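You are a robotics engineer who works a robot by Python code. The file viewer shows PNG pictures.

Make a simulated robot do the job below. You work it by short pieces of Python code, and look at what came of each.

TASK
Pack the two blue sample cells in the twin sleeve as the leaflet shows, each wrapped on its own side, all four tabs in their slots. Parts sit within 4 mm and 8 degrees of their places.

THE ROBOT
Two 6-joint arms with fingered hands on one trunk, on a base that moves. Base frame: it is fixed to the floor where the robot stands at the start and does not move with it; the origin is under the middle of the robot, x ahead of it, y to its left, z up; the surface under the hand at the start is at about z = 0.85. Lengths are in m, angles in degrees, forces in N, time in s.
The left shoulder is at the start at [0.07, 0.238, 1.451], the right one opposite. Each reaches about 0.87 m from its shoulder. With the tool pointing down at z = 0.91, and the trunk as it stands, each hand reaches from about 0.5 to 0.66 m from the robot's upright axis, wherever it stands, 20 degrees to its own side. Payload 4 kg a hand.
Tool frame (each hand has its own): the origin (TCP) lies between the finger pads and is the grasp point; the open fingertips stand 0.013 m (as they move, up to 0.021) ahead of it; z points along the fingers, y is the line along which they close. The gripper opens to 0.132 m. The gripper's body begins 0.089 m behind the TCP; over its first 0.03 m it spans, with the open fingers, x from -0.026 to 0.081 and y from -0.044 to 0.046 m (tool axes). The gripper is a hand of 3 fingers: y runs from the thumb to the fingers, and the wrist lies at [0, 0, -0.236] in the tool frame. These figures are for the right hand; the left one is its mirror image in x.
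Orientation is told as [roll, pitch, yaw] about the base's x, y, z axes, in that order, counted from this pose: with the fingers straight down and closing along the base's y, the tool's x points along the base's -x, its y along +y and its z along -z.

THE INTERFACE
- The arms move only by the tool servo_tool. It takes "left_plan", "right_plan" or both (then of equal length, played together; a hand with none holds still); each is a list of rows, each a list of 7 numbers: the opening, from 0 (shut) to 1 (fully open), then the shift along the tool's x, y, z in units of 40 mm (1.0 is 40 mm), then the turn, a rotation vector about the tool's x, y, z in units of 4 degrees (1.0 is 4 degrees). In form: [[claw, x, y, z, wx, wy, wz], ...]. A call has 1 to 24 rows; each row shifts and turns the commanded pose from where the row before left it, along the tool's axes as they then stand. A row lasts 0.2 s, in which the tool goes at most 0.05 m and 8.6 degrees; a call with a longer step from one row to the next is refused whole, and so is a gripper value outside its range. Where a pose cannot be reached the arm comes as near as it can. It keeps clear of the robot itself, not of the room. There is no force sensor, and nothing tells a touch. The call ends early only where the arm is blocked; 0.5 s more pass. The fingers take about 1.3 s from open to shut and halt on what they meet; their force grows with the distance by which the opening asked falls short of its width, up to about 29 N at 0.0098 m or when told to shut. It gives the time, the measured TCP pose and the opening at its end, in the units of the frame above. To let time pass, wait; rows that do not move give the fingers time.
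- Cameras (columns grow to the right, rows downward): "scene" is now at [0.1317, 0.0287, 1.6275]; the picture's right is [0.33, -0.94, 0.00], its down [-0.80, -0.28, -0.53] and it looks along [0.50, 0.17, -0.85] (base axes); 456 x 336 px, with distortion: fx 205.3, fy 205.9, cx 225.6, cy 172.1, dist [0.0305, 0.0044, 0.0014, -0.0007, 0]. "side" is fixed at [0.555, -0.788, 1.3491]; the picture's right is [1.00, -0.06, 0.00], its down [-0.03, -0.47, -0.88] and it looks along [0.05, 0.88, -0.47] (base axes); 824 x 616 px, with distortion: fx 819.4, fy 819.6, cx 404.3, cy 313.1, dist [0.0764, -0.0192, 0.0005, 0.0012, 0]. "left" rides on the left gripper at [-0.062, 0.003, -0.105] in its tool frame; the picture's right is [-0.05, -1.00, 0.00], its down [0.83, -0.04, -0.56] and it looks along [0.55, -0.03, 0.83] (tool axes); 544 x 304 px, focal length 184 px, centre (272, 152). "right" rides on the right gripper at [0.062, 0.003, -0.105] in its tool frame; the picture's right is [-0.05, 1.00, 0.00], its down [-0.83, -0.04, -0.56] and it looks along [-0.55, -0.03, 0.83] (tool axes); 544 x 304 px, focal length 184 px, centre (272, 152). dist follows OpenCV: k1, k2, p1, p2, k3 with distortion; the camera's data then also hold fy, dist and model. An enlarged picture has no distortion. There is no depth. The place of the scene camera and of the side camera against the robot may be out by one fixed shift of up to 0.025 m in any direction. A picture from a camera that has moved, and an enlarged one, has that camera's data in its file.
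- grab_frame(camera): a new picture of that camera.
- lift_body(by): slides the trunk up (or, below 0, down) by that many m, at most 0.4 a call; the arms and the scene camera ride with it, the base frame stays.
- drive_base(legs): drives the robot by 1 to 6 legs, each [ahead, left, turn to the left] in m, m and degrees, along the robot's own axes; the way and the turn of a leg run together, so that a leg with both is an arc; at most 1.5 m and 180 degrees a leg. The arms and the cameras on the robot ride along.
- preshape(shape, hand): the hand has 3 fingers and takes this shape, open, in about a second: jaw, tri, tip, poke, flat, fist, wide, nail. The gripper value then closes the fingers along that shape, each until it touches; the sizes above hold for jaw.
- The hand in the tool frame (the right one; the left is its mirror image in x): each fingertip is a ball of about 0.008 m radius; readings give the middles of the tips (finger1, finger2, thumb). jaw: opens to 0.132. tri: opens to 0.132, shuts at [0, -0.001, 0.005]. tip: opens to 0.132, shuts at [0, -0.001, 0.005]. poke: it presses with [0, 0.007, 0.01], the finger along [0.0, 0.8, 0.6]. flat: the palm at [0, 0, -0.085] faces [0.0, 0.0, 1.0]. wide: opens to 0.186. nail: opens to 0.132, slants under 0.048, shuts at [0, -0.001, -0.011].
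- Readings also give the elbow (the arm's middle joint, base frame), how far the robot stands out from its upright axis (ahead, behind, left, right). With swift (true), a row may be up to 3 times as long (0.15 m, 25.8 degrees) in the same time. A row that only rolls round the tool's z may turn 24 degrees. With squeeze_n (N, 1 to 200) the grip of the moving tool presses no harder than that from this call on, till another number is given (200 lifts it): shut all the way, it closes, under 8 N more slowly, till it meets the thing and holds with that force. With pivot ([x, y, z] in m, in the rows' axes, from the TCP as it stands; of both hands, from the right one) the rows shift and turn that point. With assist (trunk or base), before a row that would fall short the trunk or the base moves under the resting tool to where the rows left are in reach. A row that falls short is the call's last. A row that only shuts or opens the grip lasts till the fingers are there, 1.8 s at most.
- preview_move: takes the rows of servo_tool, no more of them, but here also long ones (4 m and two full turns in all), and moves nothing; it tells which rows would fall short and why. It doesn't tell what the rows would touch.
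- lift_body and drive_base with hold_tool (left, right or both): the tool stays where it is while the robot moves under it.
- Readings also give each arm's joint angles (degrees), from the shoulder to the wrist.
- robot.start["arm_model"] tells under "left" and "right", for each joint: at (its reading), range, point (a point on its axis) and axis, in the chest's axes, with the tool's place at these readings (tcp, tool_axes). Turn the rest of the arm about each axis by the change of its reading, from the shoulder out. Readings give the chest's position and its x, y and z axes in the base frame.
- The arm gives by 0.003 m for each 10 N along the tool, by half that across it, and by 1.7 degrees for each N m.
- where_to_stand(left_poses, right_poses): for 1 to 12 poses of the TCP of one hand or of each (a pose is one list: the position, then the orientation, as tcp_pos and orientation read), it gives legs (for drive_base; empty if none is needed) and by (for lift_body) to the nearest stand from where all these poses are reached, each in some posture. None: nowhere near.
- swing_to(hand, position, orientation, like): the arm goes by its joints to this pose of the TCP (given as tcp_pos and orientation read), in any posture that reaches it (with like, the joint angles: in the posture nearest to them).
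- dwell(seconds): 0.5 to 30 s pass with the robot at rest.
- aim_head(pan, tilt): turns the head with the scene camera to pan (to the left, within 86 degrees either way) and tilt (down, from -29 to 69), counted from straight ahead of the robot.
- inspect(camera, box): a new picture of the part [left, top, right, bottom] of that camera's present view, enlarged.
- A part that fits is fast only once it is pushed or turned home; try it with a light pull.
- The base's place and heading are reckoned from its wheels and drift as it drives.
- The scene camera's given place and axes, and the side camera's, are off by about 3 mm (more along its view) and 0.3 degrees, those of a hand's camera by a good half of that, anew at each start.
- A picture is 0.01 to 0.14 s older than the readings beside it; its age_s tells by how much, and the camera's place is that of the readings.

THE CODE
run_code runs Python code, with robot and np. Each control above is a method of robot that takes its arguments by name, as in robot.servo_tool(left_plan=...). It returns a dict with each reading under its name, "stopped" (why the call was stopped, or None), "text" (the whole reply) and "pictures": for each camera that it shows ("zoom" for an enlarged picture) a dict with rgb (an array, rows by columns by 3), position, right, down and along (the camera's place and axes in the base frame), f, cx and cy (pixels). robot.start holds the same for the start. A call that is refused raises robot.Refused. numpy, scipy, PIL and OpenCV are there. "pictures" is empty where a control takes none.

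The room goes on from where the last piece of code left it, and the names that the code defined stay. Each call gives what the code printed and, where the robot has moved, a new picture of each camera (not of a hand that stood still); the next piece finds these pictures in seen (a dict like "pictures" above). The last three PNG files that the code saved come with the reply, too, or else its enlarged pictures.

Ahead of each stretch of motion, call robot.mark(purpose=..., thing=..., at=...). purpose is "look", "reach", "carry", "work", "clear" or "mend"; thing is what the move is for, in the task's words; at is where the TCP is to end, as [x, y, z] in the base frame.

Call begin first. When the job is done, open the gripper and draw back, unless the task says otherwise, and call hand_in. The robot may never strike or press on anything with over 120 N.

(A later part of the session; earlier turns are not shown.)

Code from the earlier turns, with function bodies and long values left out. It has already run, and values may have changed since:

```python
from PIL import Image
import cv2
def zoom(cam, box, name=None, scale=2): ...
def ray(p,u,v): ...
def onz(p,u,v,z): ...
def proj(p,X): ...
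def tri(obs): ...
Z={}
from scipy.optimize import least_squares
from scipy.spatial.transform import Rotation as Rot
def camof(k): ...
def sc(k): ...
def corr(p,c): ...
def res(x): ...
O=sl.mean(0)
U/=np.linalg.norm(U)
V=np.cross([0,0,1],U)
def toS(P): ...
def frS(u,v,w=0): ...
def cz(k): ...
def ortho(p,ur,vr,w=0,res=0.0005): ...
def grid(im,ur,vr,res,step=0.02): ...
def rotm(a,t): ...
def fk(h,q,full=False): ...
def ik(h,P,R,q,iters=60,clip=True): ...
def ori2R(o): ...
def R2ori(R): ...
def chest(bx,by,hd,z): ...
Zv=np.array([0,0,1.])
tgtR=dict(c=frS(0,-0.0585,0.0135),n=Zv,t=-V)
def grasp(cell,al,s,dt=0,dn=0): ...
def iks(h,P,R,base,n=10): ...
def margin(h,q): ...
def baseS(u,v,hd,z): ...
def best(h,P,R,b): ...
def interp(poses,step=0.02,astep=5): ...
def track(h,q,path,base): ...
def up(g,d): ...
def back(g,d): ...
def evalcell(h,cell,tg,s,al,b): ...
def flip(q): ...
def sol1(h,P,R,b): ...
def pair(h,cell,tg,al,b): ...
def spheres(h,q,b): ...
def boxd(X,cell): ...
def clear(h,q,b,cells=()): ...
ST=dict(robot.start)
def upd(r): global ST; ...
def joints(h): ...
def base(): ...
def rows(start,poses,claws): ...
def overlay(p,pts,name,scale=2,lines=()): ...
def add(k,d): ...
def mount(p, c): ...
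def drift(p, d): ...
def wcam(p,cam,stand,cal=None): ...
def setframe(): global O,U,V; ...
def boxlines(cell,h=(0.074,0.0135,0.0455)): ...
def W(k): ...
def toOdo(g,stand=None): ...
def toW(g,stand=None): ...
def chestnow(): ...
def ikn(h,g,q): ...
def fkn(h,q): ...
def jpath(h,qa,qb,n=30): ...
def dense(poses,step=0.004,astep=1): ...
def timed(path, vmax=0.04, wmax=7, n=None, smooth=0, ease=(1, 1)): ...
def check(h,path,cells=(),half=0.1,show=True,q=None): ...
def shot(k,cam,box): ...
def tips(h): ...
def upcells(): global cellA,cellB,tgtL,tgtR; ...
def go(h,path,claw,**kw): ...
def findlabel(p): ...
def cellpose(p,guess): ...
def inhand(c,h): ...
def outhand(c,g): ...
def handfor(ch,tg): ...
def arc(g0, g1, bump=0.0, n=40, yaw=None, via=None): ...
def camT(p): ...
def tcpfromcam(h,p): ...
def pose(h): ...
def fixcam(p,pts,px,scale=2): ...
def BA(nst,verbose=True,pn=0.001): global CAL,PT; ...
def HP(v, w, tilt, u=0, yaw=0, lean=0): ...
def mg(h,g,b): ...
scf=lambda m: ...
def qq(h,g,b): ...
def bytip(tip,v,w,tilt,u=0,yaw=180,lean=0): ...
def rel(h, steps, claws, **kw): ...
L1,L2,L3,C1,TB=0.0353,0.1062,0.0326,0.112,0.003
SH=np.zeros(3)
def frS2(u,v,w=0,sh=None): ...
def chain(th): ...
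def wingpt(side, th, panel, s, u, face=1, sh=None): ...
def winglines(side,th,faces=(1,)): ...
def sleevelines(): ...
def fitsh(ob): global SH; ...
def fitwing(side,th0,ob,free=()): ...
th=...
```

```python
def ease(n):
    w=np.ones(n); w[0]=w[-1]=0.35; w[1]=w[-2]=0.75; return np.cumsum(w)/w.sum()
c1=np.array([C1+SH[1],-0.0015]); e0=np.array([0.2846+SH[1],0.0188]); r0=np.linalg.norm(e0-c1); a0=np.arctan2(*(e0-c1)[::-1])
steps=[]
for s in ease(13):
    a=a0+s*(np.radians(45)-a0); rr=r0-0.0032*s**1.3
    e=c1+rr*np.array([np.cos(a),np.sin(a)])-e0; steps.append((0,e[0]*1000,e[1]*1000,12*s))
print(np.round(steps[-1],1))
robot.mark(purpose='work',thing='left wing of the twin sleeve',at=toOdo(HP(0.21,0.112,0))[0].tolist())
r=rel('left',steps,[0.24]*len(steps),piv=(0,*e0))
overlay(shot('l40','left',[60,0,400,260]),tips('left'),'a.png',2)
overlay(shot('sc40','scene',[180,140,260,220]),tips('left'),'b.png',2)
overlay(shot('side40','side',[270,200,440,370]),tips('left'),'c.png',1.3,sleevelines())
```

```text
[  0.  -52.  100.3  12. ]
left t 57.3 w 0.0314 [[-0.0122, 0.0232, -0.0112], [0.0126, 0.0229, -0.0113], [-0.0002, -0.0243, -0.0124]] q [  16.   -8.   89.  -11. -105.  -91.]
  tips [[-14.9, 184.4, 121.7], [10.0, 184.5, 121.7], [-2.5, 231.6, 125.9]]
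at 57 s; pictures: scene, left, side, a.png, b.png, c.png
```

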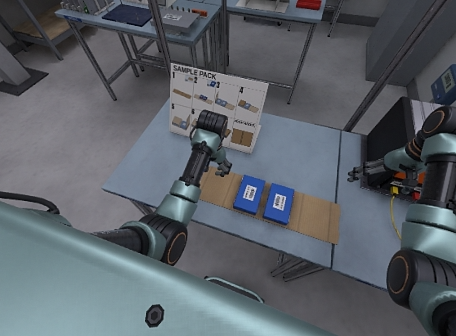

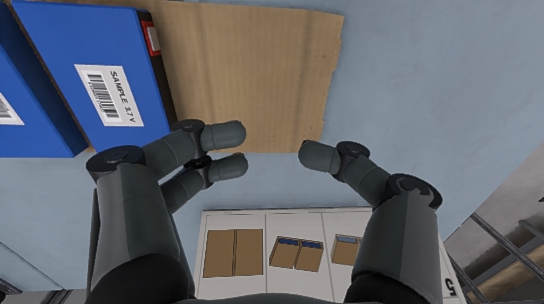

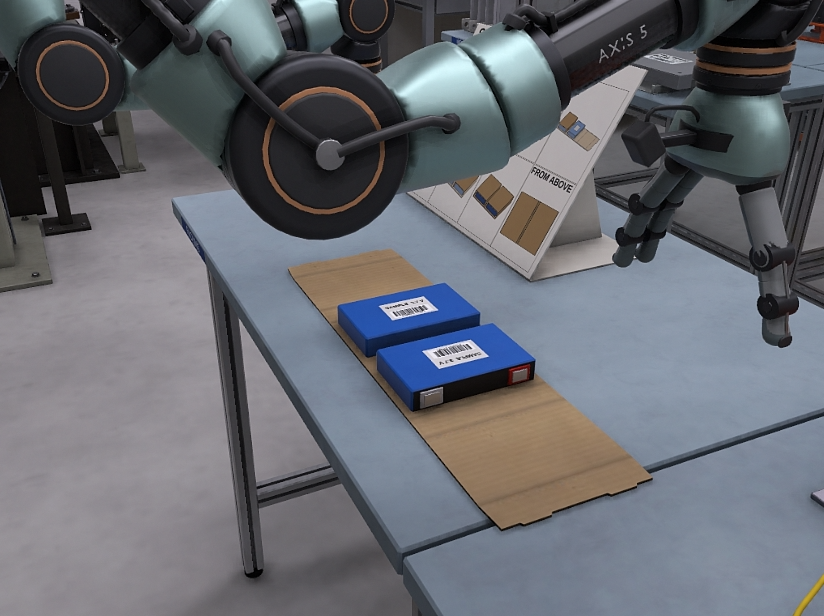

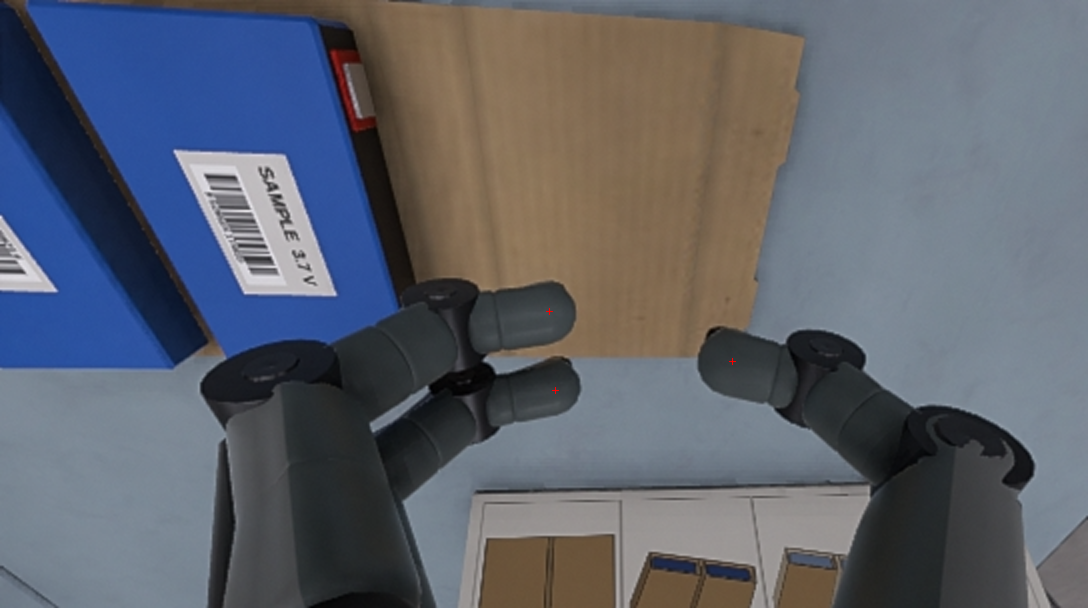

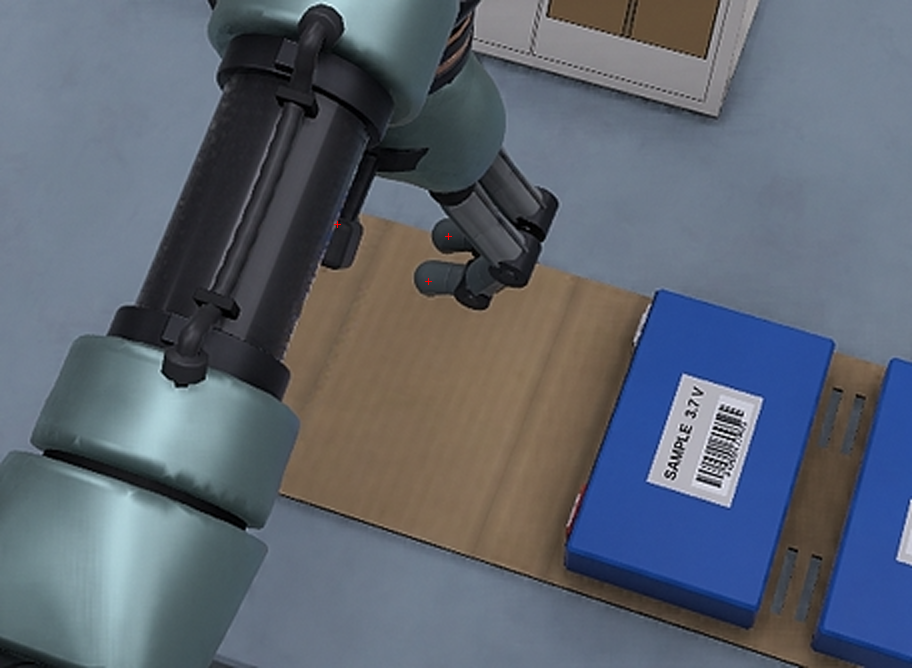

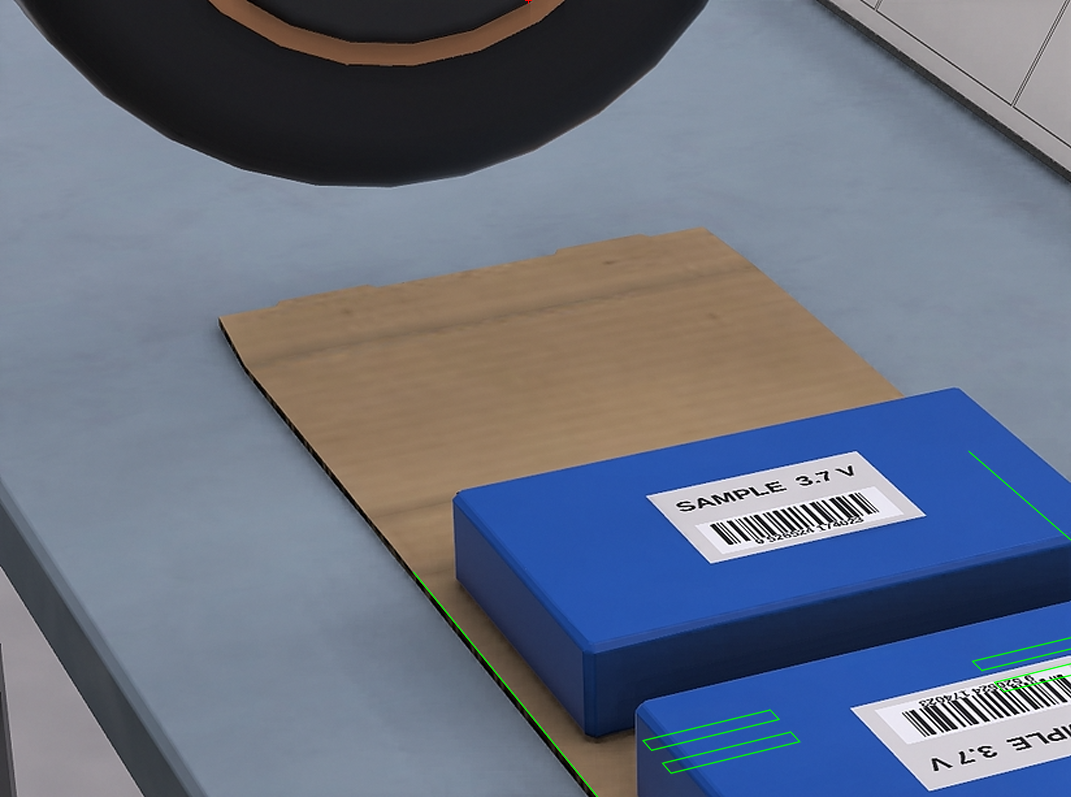

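```python
shot('l41','left',[190,60,360,220])
def crop(k): return cv2.resize(Z[k]['rgb'][135:235,300:480],None,fx=3,fy=3,interpolation=cv2.INTER_CUBIC)
Image.fromarray(np.vstack([np.hstack([crop('l34'),crop('l36')]),np.hstack([crop('l37'),crop('l41')])])).save('a.png')
def shift(a,b,box):
    y0,y1,x0,x1=box; A=cv2.cvtColor(Z[a]['rgb'],cv2.COLOR_RGB2GRAY).astype(np.float32); B=cv2.cvtColor(Z[b]['rgb'],cv2.COLOR_RGB2GRAY).astype(np.float32)
    A=cv2.resize(A,None,fx=4,fy=4,interpolation=cv2.INTER_CUBIC);B=cv2.resize(B,None,fx=4,fy=4,interpolation=cv2.INTER_CUBIC)
    m=cv2.matchTemplate(B[4*y0-40:4*y1+40,4*x0-40:4*x1+40],A[4*y0:4*y1,4*x0:4*x1],cv2.TM_CCOEFF_NORMED); _,mx,_,l=cv2.minMaxLoc(m); return (np.array(l)-40)/4,round(mx,2)
for k in ['l34','l36','l37']: print(k,shift('l41',k,(165,205,365,445)))
overlay(shot('side41','side',[480,450,660,540]),[],'b.png',1.3,winglines(-1,[0,0,0]))
overlay(shot('side42','side',[275,235,415,340]),[],'c.png',1.3,winglines(1,[0,0,0]))
```

```text
l34 (array([5.25, 0.25]), 0.95)
l36 (array([4.75, 0.  ]), 0.93)
l37 (array([2., 0.]), 0.96)
at 57 s; pictures: a.png, b.png, c.png
```

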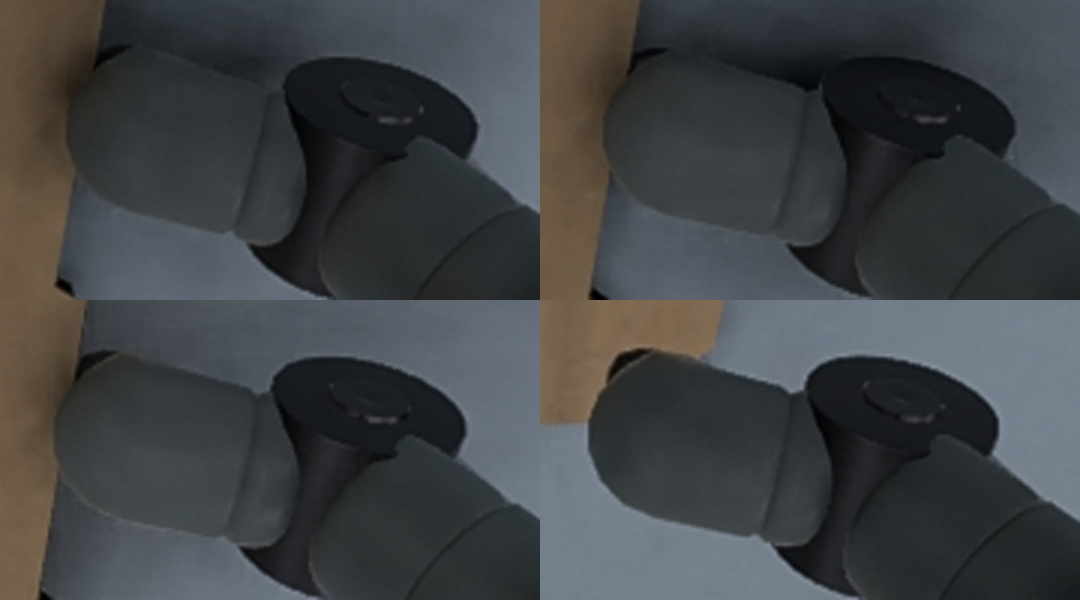

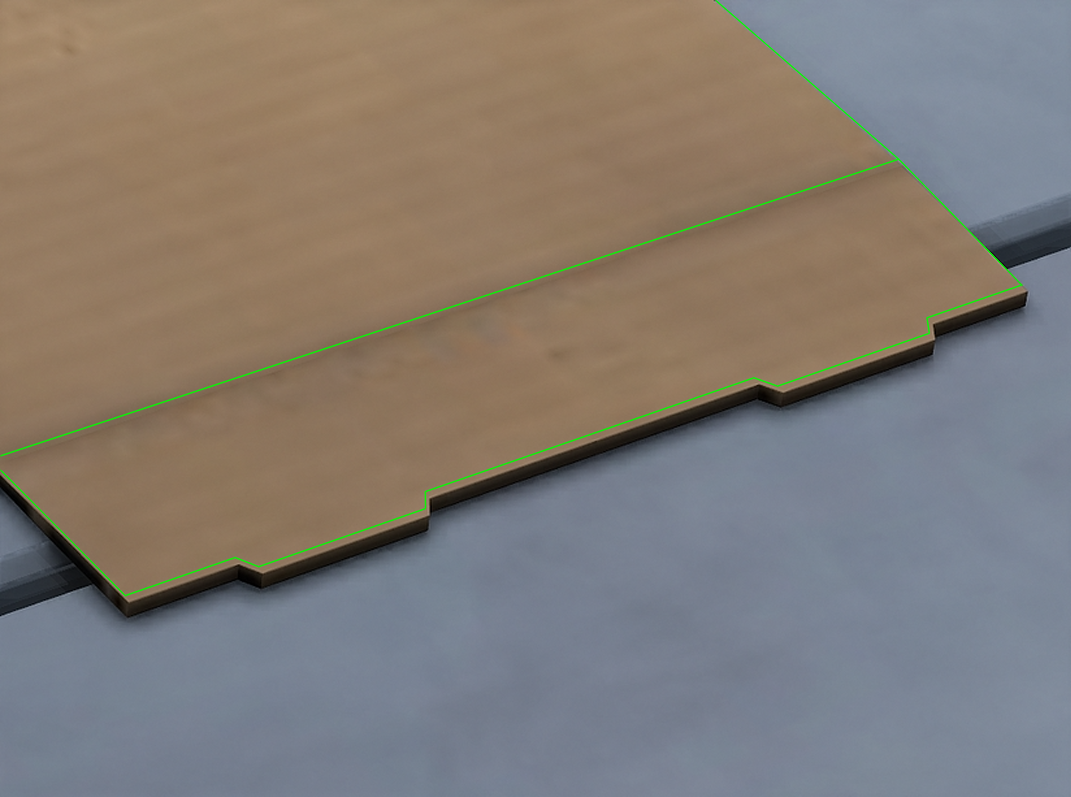

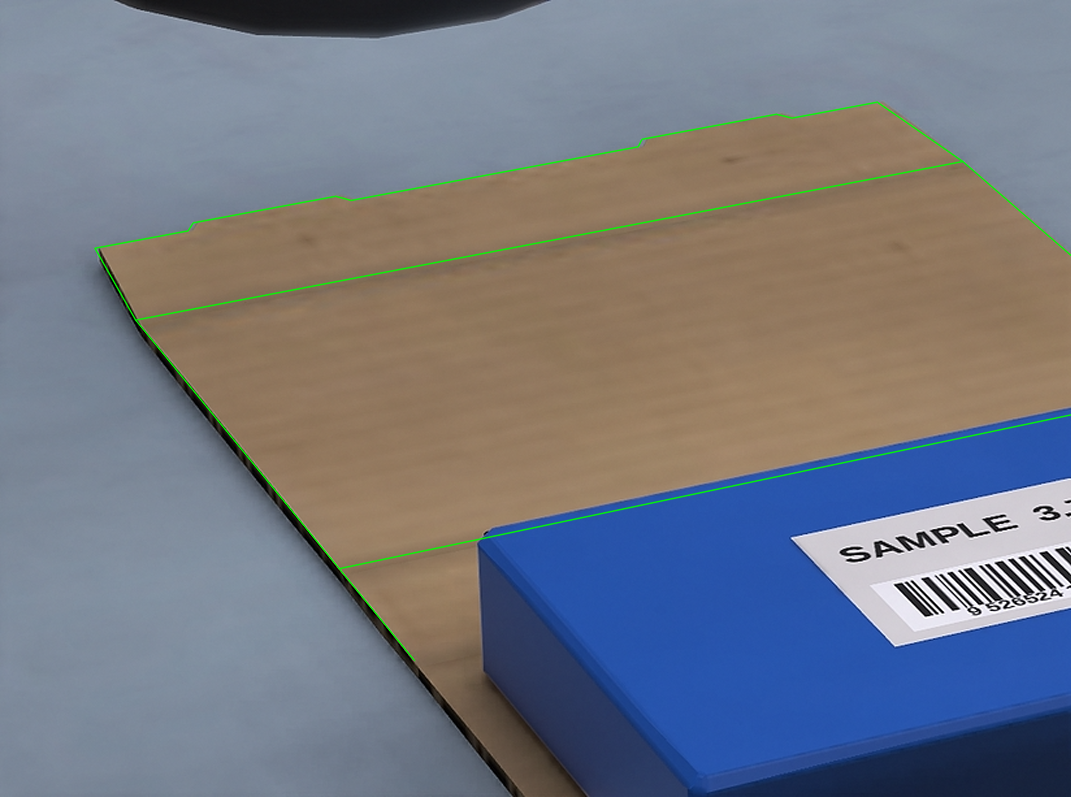

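```python
SH_old=SH.copy()
fitsh([('side41',(-.079,-.2861,0),(129,601)),('side41',(.079,-.2861,0),(1027,292))])
SH_new=SH.copy()
from scipy.ndimage import map_coordinates
def edgeh(k,th,vs,u=-0.082):
    # height of the near edge's top line against the model, at several places along the wing (mm)
    p=W(k); g=cv2.GaussianBlur(p['rgb'][...,0].astype(np.float32),(0,0),0.6); out=[]
    for panel,s in vs:
        uu=u if panel<3 else np.sign(u)*(0.082-0.003*s/L3)
        P=wingpt(1,th,panel,s,uu); hs=np.arange(-0.0025,0.0025,0.00005); acc=0
        for ds in np.linspace(-0.003,0.003,13):
            P=wingpt(1,th,panel,s+ds,uu if panel<3 else np.sign(u)*(0.082-0.003*(s+ds)/L3)); px=proj(p,P+hs[:,None]*Zv)-0.5
            acc=acc+map_coordinates(g,[px[:,1],px[:,0]],order=1)
        out.append(round(float(hs[np.argmax(np.gradient(acc))]*1000+(wingpt(1,th,panel,s,uu)[2]-O[2])*1000),2))
    return out
vs=[(1,0.008),(1,0.028),(2,0.008),(2,0.04),(2,0.07),(2,0.097),(3,0.006),(3,0.027)]
f=edgeh('side42',[0,0,0],vs); print(f)
SH=SH_old; l=edgeh('side39',[4,2.6,3],vs); print(l); SH=SH_new
h=np.array(l)-np.array(f); print(h)
print(np.degrees(np.arcsin([(h[1]-h[0])/20,(h[5]-h[2])/89,(h[7]-h[6])/21])))
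```

```text
SH [ 0.55 -5.12] -0.12 rms 0.6
[-1.55, -1.4, -1.3, -1.2, -1.2, -1.45, -1.9, -1.2]
[-0.05, 1.35, 2.57, 6.9, 10.9, 14.2, 16.25, 19.15]
[ 1.5   2.75  3.87  8.1  12.1  15.65 18.15 20.35]
[3.5833 7.606  6.0134]
at 57 s; pictures: none, as the robot has not moved
```

```python
from scipy.optimize import minimize
L1,L2,L3=0.035,0.106,0.033
def sim(path,k,yd,kt=3200):
    th=np.zeros(3); rest=np.zeros(3); out=[]
    for e in path:
        def E(t):
            p,a=chain(np.degrees(t)); d=t-rest; y=np.radians(yd); ad=np.abs(d)
            return 1e3*(np.where(ad<y,0.5*k*d*d,k*y*(ad-y/2)+0.02*k*(ad-y)**2).sum()+0.5*kt*np.sum((p[3]-e)**2)+0.8*(L1*(p[0][1]+p[1][1])+L2*(p[1][1]+p[2][1])+L3*(p[2][1]+p[3][1]))/2)
        th=minimize(E,th+0.01,method='SLSQP',constraints=[dict(type='ineq',fun=lambda t:np.array([q[1]+0.0015 for q in chain(np.degrees(t))[0][1:]]))],options=dict(ftol=1e-9,maxiter=300)).x
        d=th-rest; rest+=np.sign(d)*np.maximum(np.abs(d)-np.radians(yd),0)
        p,a=chain(np.degrees(th)); F=kt*(e-p[3]); t=np.array([np.cos(a[2]),np.sin(a[2])])
        out.append((np.degrees(th).round(0).tolist(),round(-F@t,1),round(F@[-t[1],t[0]],1)))
    return out,np.degrees(rest).round(0)
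def epath(psis,bias): return [np.array([C1,-0.0015])+(0.174-b/1000)*np.array([np.cos(np.radians(a)),np.sin(np.radians(a))]) for a,b in zip(psis,bias)]
ps=[0.5,5,10,15,20,25,30,35,40,45,50]
bi=[2,2.3,2.8,3.3,4.0,4.8,5.8,7.0,8.4,10,11.8]
for k in [0.15,0.37,0.8]:
    for yd in [15,30,200]:
        o,rest=sim(epath(ps,bi),k,yd); print(k,yd,rest,[o[i] for i in(0,2,4,6,8,10)])
```

```text
0.15 15 [ 0. 37.  0.] [([0.0, -0.0, 3.0], np.float64(6.3), np.float64(0.2)), ([-0.0, 9.0, 13.0], np.float64(4.6), np.float64(1.1)), ([-0.0, 23.0, 9.0], np.float64(3.3), np.float64(0.7)), ([2.0, 33.0, 6.0], np.float64(1.9), np.float64(0.5)), ([5.0, 42.0, 5.0], np.float64(1.3), np.float64(0.4)), ([7.0, 52.0, 5.0], np.float64(0.8), np.float64(0.4))]
0.15 30 [ 0. 17.  0.] [([0.0, -0.0, 3.0], np.float64(6.3), np.float64(0.2)), ([-0.0, 9.0, 13.0], np.float64(4.6), np.float64(1.1)), ([2.0, 19.0, 14.0], np.float64(3.8), np.float64(1.1)), ([6.0, 26.0, 16.0], np.float64(3.4), np.float64(1.3)), ([8.0, 36.0, 16.0], np.float64(2.9), np.float64(1.3)), ([9.0, 47.0, 12.0], np.float64(2.3), np.float64(1.0))]
0.15 200 [0. 0. 0.] [([0.0, -0.0, 3.0], np.float64(6.3), np.float64(0.2)), ([0.0, 9.0, 13.0], np.float64(4.6), np.float64(1.1)), ([2.0, 19.0, 14.0], np.float64(3.8), np.float64(1.1)), ([6.0, 26.0, 16.0], np.float64(3.4), np.float64(1.3)), ([10.0, 33.0, 19.0], np.float64(3.2), np.float64(1.5)), ([13.0, 41.0, 23.0], np.float64(3.1), np.float64(1.8))]
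0.37 15 [ 0. 36.  0.] [([0.0, 0.0, 1.0], np.float64(6.4), np.float64(0.1)), ([3.0, 8.0, 4.0], np.float64(7.6), np.float64(0.9)), ([5.0, 16.0, 8.0], np.float64(7.5), np.float64(1.5)), ([5.0, 30.0, 6.0], np.float64(4.7), np.float64(1.1)), ([6.0, 41.0, 5.0], np.float64(3.1), np.float64(0.9)), ([8.0, 51.0, 4.0], np.float64(2.1), np.float64(0.9))]
0.37 30 [ 0. 15.  0.] [([0.0, 0.0, 1.0], np.float64(6.4), np.float64(0.1)), ([3.0, 8.0, 4.0], np.float64(7.6), np.float64(0.9)), ([6.0, 15.0, 8.0], np.float64(7.7), np.float64(1.6)), ([9.0, 23.0, 12.0], np.float64(7.5), np.float64(2.3)), ([12.0, 31.0, 15.0], np.float64(7.3), np.float64(3.0)), ([11.0, 45.0, 12.0], np.float64(5.6), np.float64(2.4))]
0.37 200 [0. 0. 0.] [([0.0, 0.0, 1.0], np.float64(6.4), np.float64(0.1)), ([3.0, 8.0, 4.0], np.float64(7.6), np.float64(0.9)), ([6.0, 15.0, 8.0], np.float64(7.7), np.float64(1.6)), ([9.0, 23.0, 12.0], np.float64(7.5), np.float64(2.3)), ([12.0, 31.0, 16.0], np.float64(7.4), np.float64(3.1)), ([15.0, 38.0, 20.0], np.float64(7.3), np.float64(3.9))]
0.8 15 [ 0. 34.  0.] [([0.0, 0.0, 0.0], np.float64(6.4), np.float64(0.1)), ([5.0, 6.0, 2.0], np.float64(8.3), np.float64(0.9)), ([9.0, 12.0, 4.0], np.float64(10.0), np.float64(1.9)), ([9.0, 25.0, 5.0], np.float64(8.7), np.float64(2.2)), ([8.0, 38.0, 5.0], np.float64(6.0), np.float64(1.9)), ([9.0, 49.0, 4.0], np.float64(4.2), np.float64(1.8))]
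0.8 30 [ 0. 10.  0.] [([0.0, 0.0, 0.0], np.float64(6.4), np.float64(0.1)), ([5.0, 6.0, 2.0], np.float64(8.3), np.float64(0.9)), ([9.0, 12.0, 4.0], np.float64(10.0), np.float64(1.9)), ([13.0, 19.0, 7.0], np.float64(11.5), np.float64(3.1)), ([16.0, 27.0, 11.0], np.float64(12.8), np.float64(4.7)), ([16.0, 40.0, 11.0], np.float64(11.3), np.float64(4.9))]
0.8 200 [0. 0. 0.] [([0.0, 0.0, 0.0], np.float64(6.4), np.float64(0.1)), ([5.0, 6.0, 2.0], np.float64(8.3), np.float64(0.9)), ([9.0, 12.0, 4.0], np.float64(10.0), np.float64(1.9)), ([13.0, 19.0, 7.0], np.float64(11.5), np.float64(3.1)), ([16.0, 27.0, 11.0], np.float64(12.8), np.float64(4.7)), ([19.0, 35.0, 15.0], np.float64(13.7), np.float64(6.5))]
at 57 s; pictures: none, as the robot has not moved
```

```python
L1,L2,L3=0.035,0.106,0.033
x=fixcam(W('l36'),[frS(-0.029,0.286),frS(-0.031,0.289),frS(0.029,0.286),frS(0.061,0.286)],[(683,178),(707,165),(635,463),(612,576)])
g36=toW(tcpfromcam('left',Z['l36'])); g36=(g36[0]+x[:3],Rot.from_rotvec(x[3:]).as_matrix()@g36[1])
print('seat TCP',toS(g36[0])*1000,R2ori(g36[1]),'free thumb',toS(g36[0]+g36[1]@[0,-0.0248,-0.0122])*1000)
def both(pl,cl,pr,cr,**kw):
    r=upd(robot.servo_tool(left_plan=rows(pose('left'),pl,cl),right_plan=rows(pose('right'),pr,cr),**kw))
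    for h,p in(('left',pl),('right',pr)):
        g=pose(h); e=(g[0]-p[-1][0])*1000
        print(h,'t',ST['clock'],'S',np.round(toS(toW(g)[0])*1000,1),'err',np.round([e@U,e@V,e[2]],1),'w',ST[h+'_grip_width'],'q',np.round(joints(h)),ST[h+'_fingertips'])
        print('  tips',np.round(toS(tips(h))*1000,1).tolist())
    return r
seat=toOdo((g36[0]+(SH[1]+0.005)*V+[0,0,0.006],g36[1]))
gl=pose('left')
pl=timed(arc(gl,seat,0.0,via=0.012*V),0.022,n=12)
hold=toOdo(HP(-0.195,0.0205,0))
pr=timed(arc(pose('right'),hold),0.03,n=12)
check('left',pl[::3]+pl[-1:],half=0.03); check('right',pr[::3]+pr[-1:],[tgtR],half=0.05)
pv=robot.preview_move(left_plan=rows(gl,pl,0.24),right_plan=rows(pose('right'),pr,0.2))['text']; print(pv)
if 'every row' in pv:
    robot.mark(purpose='mend',thing='left wing of the twin sleeve',at=seat[0].tolist())
    r=both(pl,0.24,pr,list(np.linspace(0.9,0.2,9))+[0.2]*3)
    overlay(shot('l43','left',[190,60,360,220]),tips('left'),'a.png',2,winglines(1,[0,0,0]))
    overlay(shot('side43','side',[430,380,620,500]),tips('right'),'b.png',1.3,winglines(-1,[0,0,0]))
```

```text
cam fix [0.  0.1 1.9] [-0.01  0.02  0.08] rms 1.73
seat TCP [ -0.9981 265.5136  -2.2931] [   7.7173   -0.1854 -158.3926] free thumb [ -0.9585 291.7273   6.466 ]
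[ -3 211 109] [  16   -6   88  -10 -104  -91] 11  {'table': 0.187, 'leaf': 0.238, 'fing': 0.097}
[ -2 232  83] [  15   -1   84   -2 -100  -90] 15  {'table': 0.161, 'leaf': 0.225, 'fing': 0.073}
[ -2 252  52] [ 15   4  78   6 -94 -91] 21  {'table': 0.13, 'leaf': 0.21, 'fing': 0.04}
[ -1 263  17] [ 16   7  70  13 -87 -93] 28  {'table': 0.095, 'leaf': 0.192, 'fing': 0.004}
[ -1 265   4] [ 17   7  67  15 -84 -94] 30  {'table': 0.081, 'leaf': 0.185, 'fing': -0.01}
[  68 -306  197] [  33    9   78    8 -111  -92] 4  {'table': 0.275, 'leaf': 0.462, 'c0': 0.316, 'fing': 0.187}
[  49 -275  148] [  27    5   79    5 -106  -91] 9  {'table': 0.226, 'leaf': 0.432, 'c0': 0.257, 'fing': 0.138}
[  28 -241   94] [ 21   0  78   0 -99 -90] 16  {'table': 0.172, 'leaf': 0.4, 'c0': 0.194, 'fing': 0.084}
[   8 -207   40] [ 17  -4  74  -4 -91 -89] 19  {'table': 0.119, 'leaf': 0.367, 'c0': 0.131, 'fing': 0.03}
[   0 -195   20] [ 16  -6  71  -5 -88 -88] 17  {'table': 0.099, 'leaf': 0.356, 'c0': 0.107, 'fing': 0.01}
every row is in reach
left fingertips at the last pose, as now bent (base frame): [[0.546, 0.24, 0.873], [0.568, 0.25, 0.873], [0.54, 0.29, 0.867]]
right fingertips at the last pose, as now bent (base frame): [[0.674, -0.098, 0.869], [0.697, -0.09, 0.869], [0.738, -0.234, 0.87]]
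left t 60.9 S [ -1.5 263.9   5.6] err [-0.6 -1.5  1.9] w 0.0309 q [ 16.   7.  69.  14. -85. -93.] [[-0.0122, 0.0232, -0.0112], [0.0126, 0.0229, -0.0113], [-0.0002, -0.0243, -0.0124]]
  tips [[-13.7, 242.3, 19.6], [11.1, 242.7, 19.8], [-1.8, 289.6, 14.8]]
right t 60.9 S [   1.2 -193.7   18.5] err [ 1.2  1.3 -2. ] w 0.0262 q [ 16.  -6.  72.  -5. -88. -88.] [[0.0126, 0.0216, 0.0052], [-0.0124, 0.0211, 0.0049], [0.0006, -0.0217, 0.0037]]
  tips [[-11.4, -172.1, 13.3], [13.6, -172.6, 13.6], [0.6, -215.4, 14.8]]
at 61 s; pictures: scene, right, left, side, a.png, b.png
```

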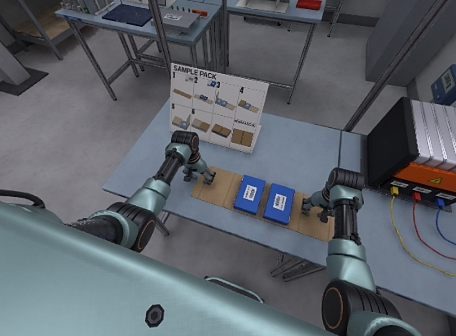

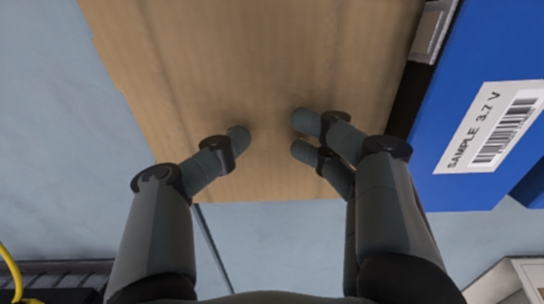

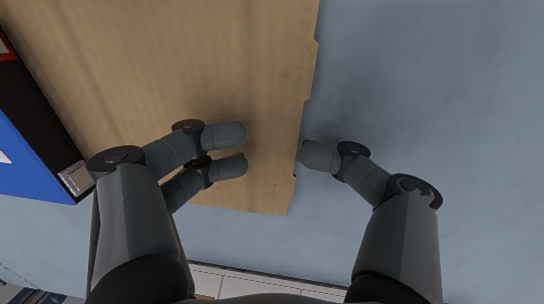

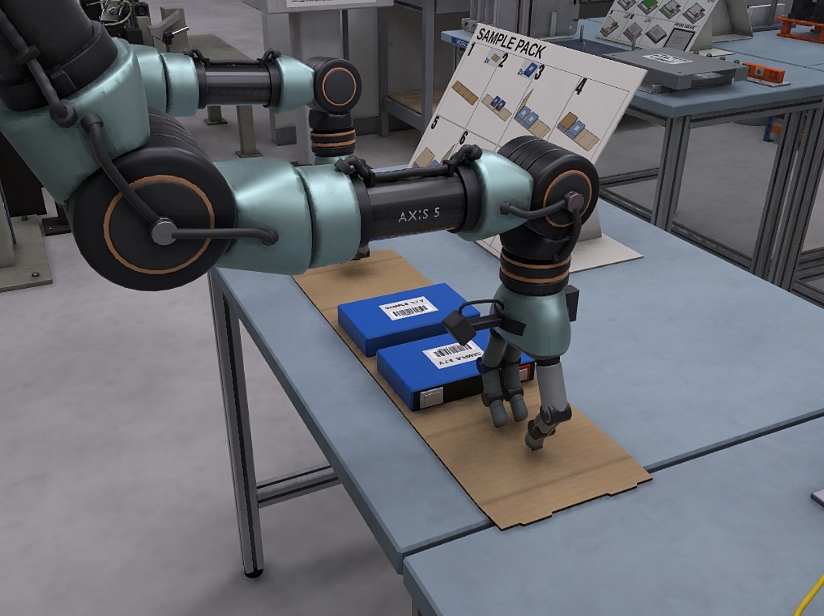

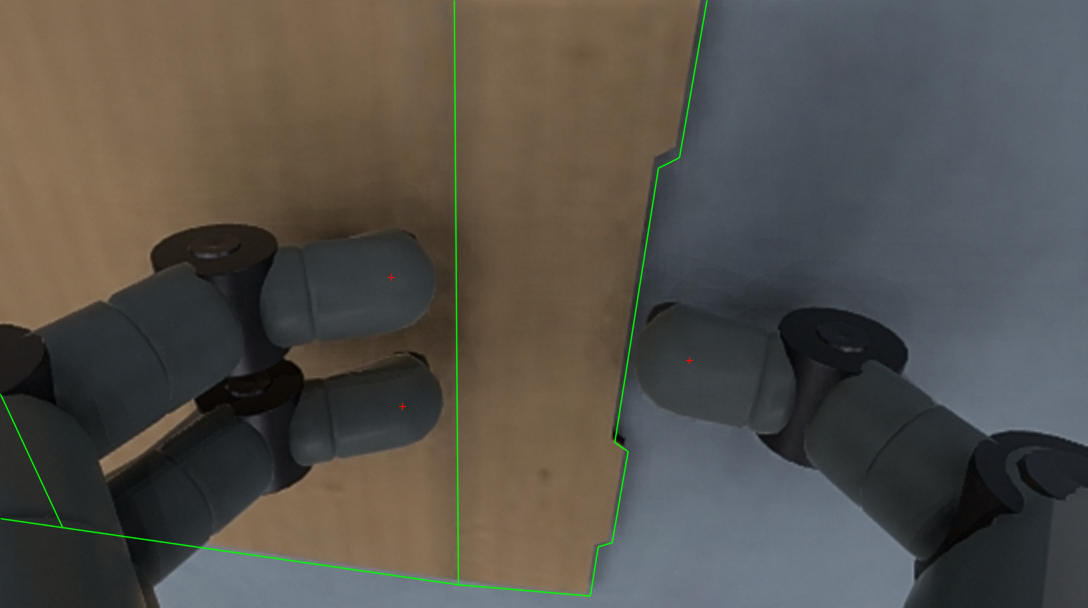

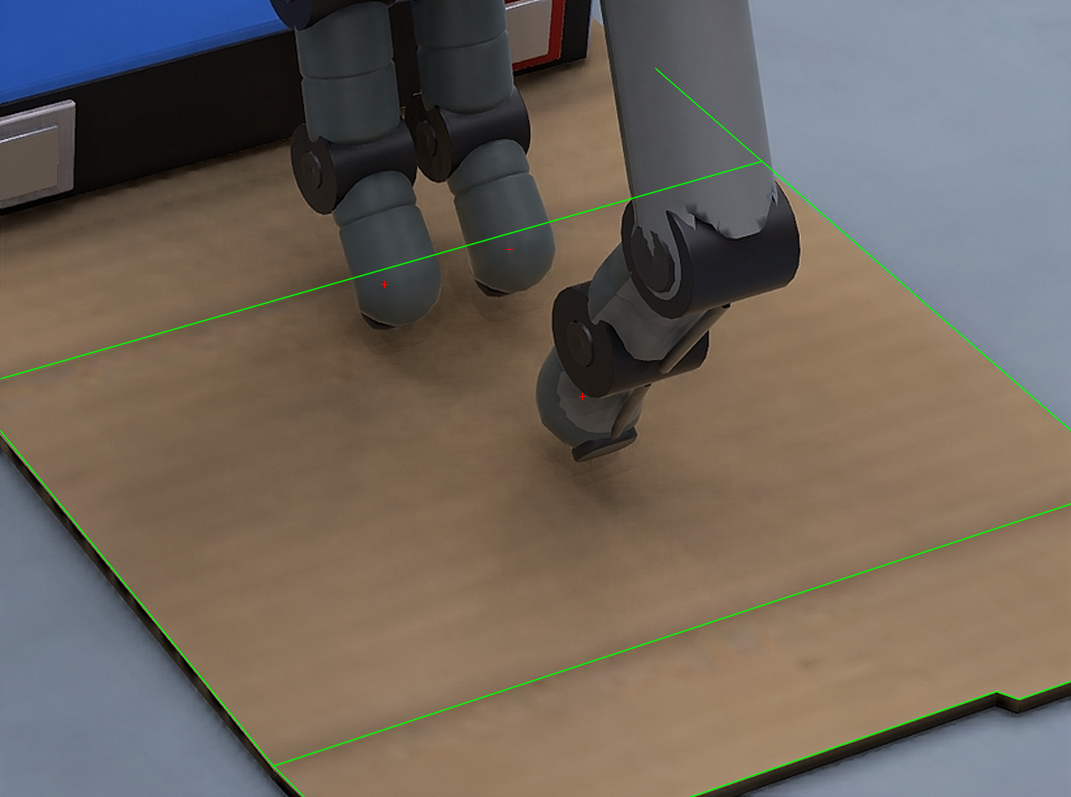

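```python
x=fixcam(W('l43'),[frS2(-0.029,0.286),frS2(-0.031,0.289),frS2(0.029,0.286),frS2(0.079,0.286)],[(654,157),(677,146),(613,436),(589,592)])
g=pose('left'); gw=toW(g); gw=(gw[0]+x[:3],gw[1]); print(toS(gw[0])*1000)
tw=frS(-0.001,0.2600,-0.0023); dv=(tw-gw[0]); print(dv@U,dv@V,dv[2])
def rel2(stepsL,clL,stepsR,clR,pivL=None,pivR=None,**kw):
    plans={}
    for h,steps,cl,piv in(('left',stepsL,clL,pivL),('right',stepsR,clR,pivR)):
        g=pose(h); gw=toW(g); path=[]; pv=gw[0] if piv is None else frS(*piv)
        for du,dv,dw,dt in steps:
            R=rotm(U,np.radians(dt)); path.append(toOdo((pv+R@(gw[0]-pv)+(du*U+dv*V+dw*Zv)/1000,R@gw[1])))
        plans[h+'_plan']=rows(g,path,cl)
    r=upd(robot.servo_tool(**plans,**kw))
    for h in('left','right'):
        print(h,'t',r['clock'],'w',r[h+'_grip_width'],r[h+'_fingertips'],'q',np.round(joints(h))); print('  tips',np.round(toS(tips(h))*1000,1).tolist())
    return r
a,b=dv@V*1000,dv[2]*1000
shot('r43','right',[190,60,360,220])
robot.mark(purpose='mend',thing='left wing of the twin sleeve',at=toOdo((tw,gw[1]))[0].tolist())
r=rel2([(0,0.3,0.35*b,0),(0,0.5,0.75*b,0),(0,0.3,b,0),(0,0.3*a,b,0),(0,0.7*a,b,0),(0,a,b,0)],0.24,[(0,0,-2.5,0),(0,0,-5,0),(0,0,-6.5,0),(0,0,-7.3,0),(0,0,-7.3,0),(0,0,-7.3,0)],0.2)
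overlay(shot('l44','left',[190,60,360,220]),tips('left'),'a.png',2,winglines(1,[0,0,0]))
print(shift('l41','l44',(165,205,365,445)))
overlay(shot('side44','side',[430,380,620,500]),tips('right'),'b.png',1.3,winglines(-1,[0,0,0]))
shot('r44','right',[190,60,360,220]); print(shift('r43','r44',(125,190,150,215)),shift('r43','r44',(90,135,315,400)))
```

```text
cam fix [ 1.8  0.8 -0.2] [ 0.01  0.   -0.09] rms 0.55
[  0.2762 264.7667   5.3459]
-0.0012761883046862985 -0.004766737588745757 -0.0076458866865818376
left t 62.8 w 0.031 [[-0.0122, 0.0232, -0.0112], [0.0126, 0.0229, -0.0113], [-0.0002, -0.0243, -0.0124]] q [ 17.   6.  66.  14. -83. -93.]
  tips [[-12.2, 238.9, 11.0], [12.6, 239.3, 11.2], [-0.3, 286.2, 6.1]]
right t 62.8 w 0.0271 [[0.0126, 0.0216, 0.0052], [-0.0124, 0.0211, 0.0049], [0.0006, -0.0217, 0.0037]] q [ 16.  -5.  70.  -5. -87. -88.]
  tips [[-13.4, -172.1, 7.1], [11.6, -172.6, 7.4], [-1.4, -215.4, 8.6]]
(array([2.  , 0.25]), 0.93)
(array([0.25, 0.  ]), 0.98) (array([2.75, 0.  ]), 0.97)
at 63 s; pictures: scene, right, left, side, a.png, b.png
```

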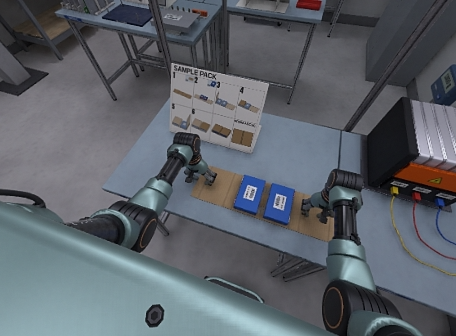

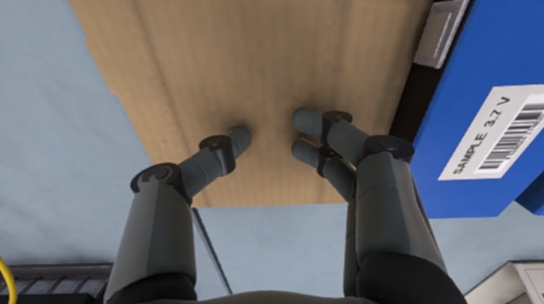

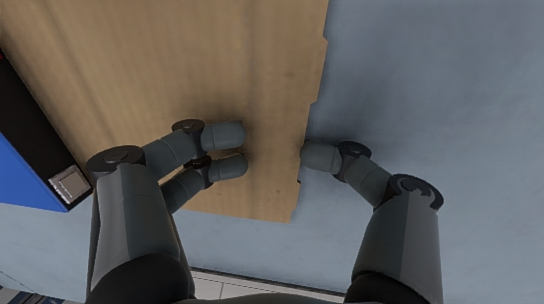

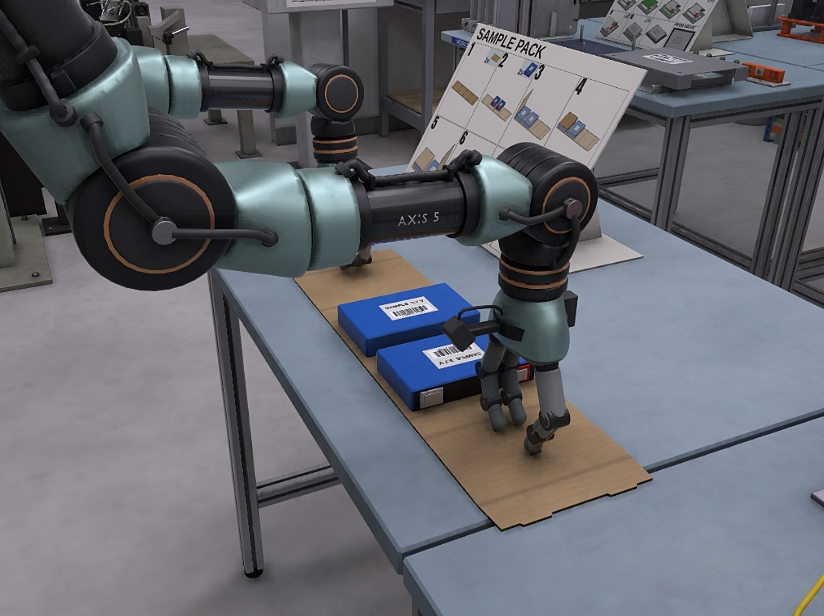

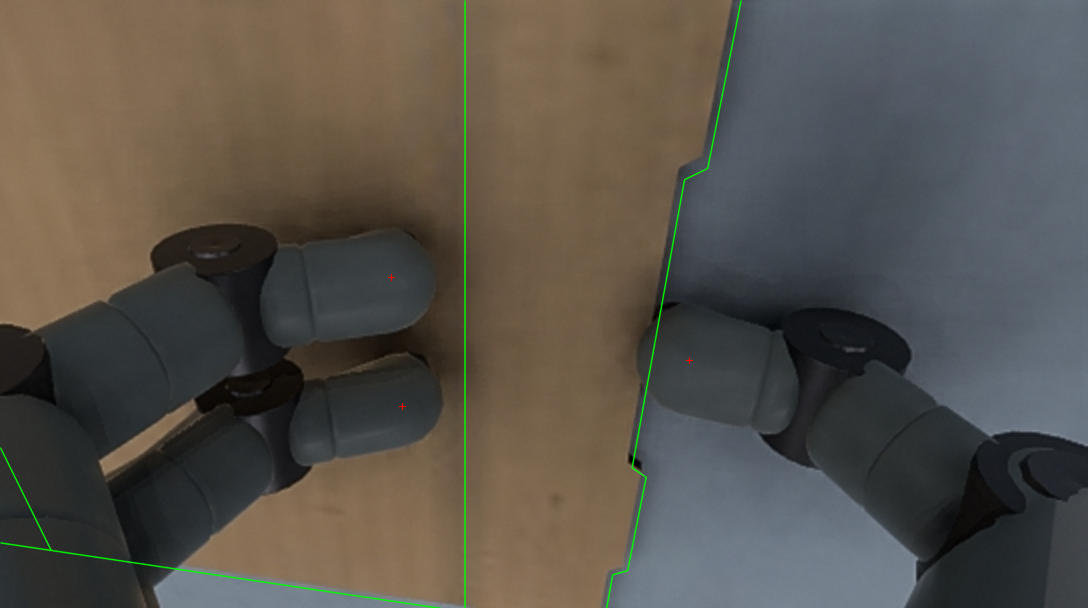

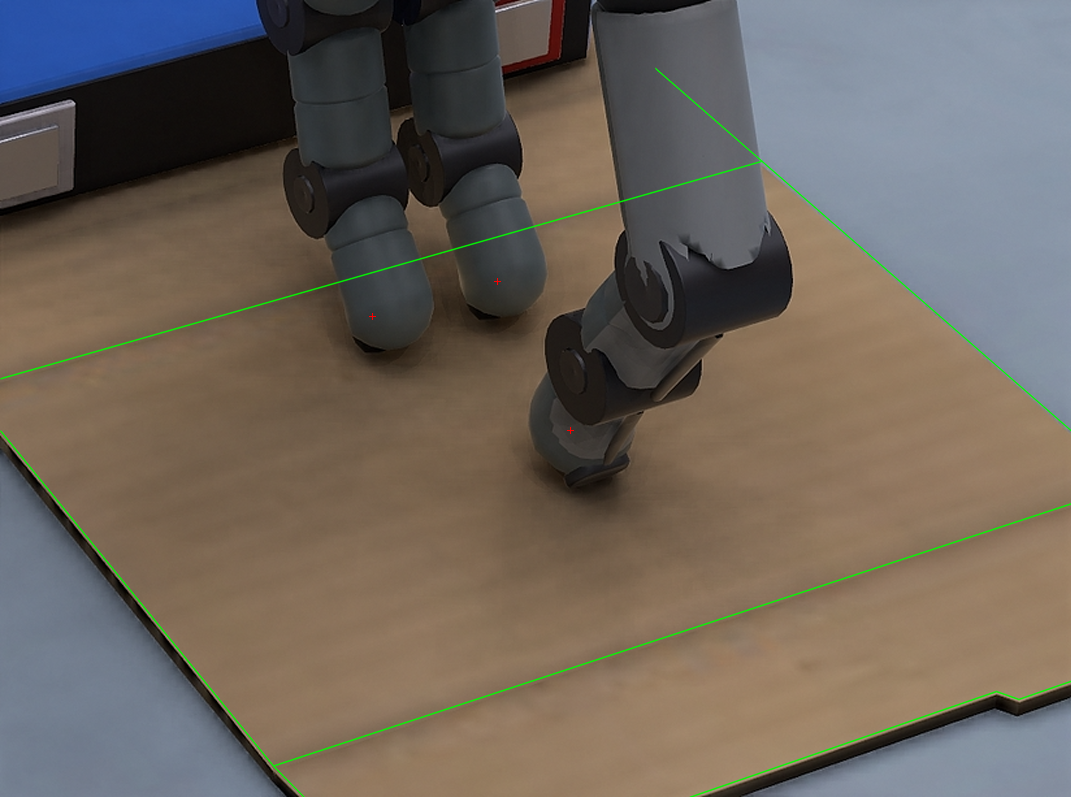

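```python
PS_=[0,2,5,10,15,20,25,30,35,40,45]; BI_=[0,1.0,1.4,1.9,2.5,3.3,4.3,5.7,7.4,9.4,11.8]
def edgeat(ps,side=1): 
    return np.array([C1+side*SH[1],-0.0015])+(0.174-np.interp(ps,PS_,BI_)/1000)*np.array([np.cos(np.radians(ps)),np.sin(np.radians(ps))])
e0=edgeat(0); steps=[(0,-0.7,0,0)]
for s in ease(14):
    e=(edgeat(25*s)-e0)*1000; steps.append((0,min(e[0],-0.7),e[1],4*s**1.5))
print(np.round(steps,1)[:,1:].tolist())
robot.mark(purpose='work',thing='left wing of the twin sleeve',at=toOdo(HP(0.24,0.068,0))[0].tolist())
r=rel2(steps,0.24,[(0,0,-1,0)]*len(steps),0.2,pivL=(0,*e0))
overlay(shot('l45','left',[190,60,360,220]),tips('left'),'a.png',2)
print(shift('l41','l45',(165,205,365,445)))
overlay(shot('l46','left',[0,0,400,260]),[],'b.png',2)
overlay(shot('sc45','scene',[180,150,260,220]),tips('left'),'c.png',2,sleevelines())
```

```text
[[-0.7, 0.0, 0.0], [-0.7, 2.2, 0.0], [-1.2, 6.8, 0.1], [-1.8, 13.0, 0.3], [-2.6, 19.1, 0.5], [-3.6, 25.2, 0.8], [-4.8, 31.2, 1.1], [-6.3, 37.2, 1.4], [-7.9, 43.1, 1.8], [-9.9, 48.9, 2.2], [-12.1, 54.6, 2.6], [-14.4, 60.3, 3.0], [-17.1, 65.8, 3.5], [-19.2, 69.8, 3.8], [-20.2, 71.7, 4.0]]
left t 66.2 w 0.0318 [[-0.0122, 0.0232, -0.0112], [0.0126, 0.0229, -0.0113], [-0.0002, -0.0243, -0.0124]] q [ 15.   2.  82.   5. -97. -90.]
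  tips [[-13.0, 220.4, 80.6], [11.8, 220.9, 80.6], [-1.3, 268.0, 79.1]]
right t 66.2 w 0.026 [[0.0126, 0.0216, 0.0052], [-0.0123, 0.0203, 0.0049], [0.0012, -0.0238, 0.0039]] q [ 16.  -5.  70.  -5. -86. -88.]
  tips [[-13.4, -172.0, 8.1], [11.5, -173.4, 8.4], [-2.1, -217.4, 9.5]]
(array([ 3.  , -0.25]), 0.98)
at 66 s; pictures: scene, left, side, a.png, b.png, c.png
```

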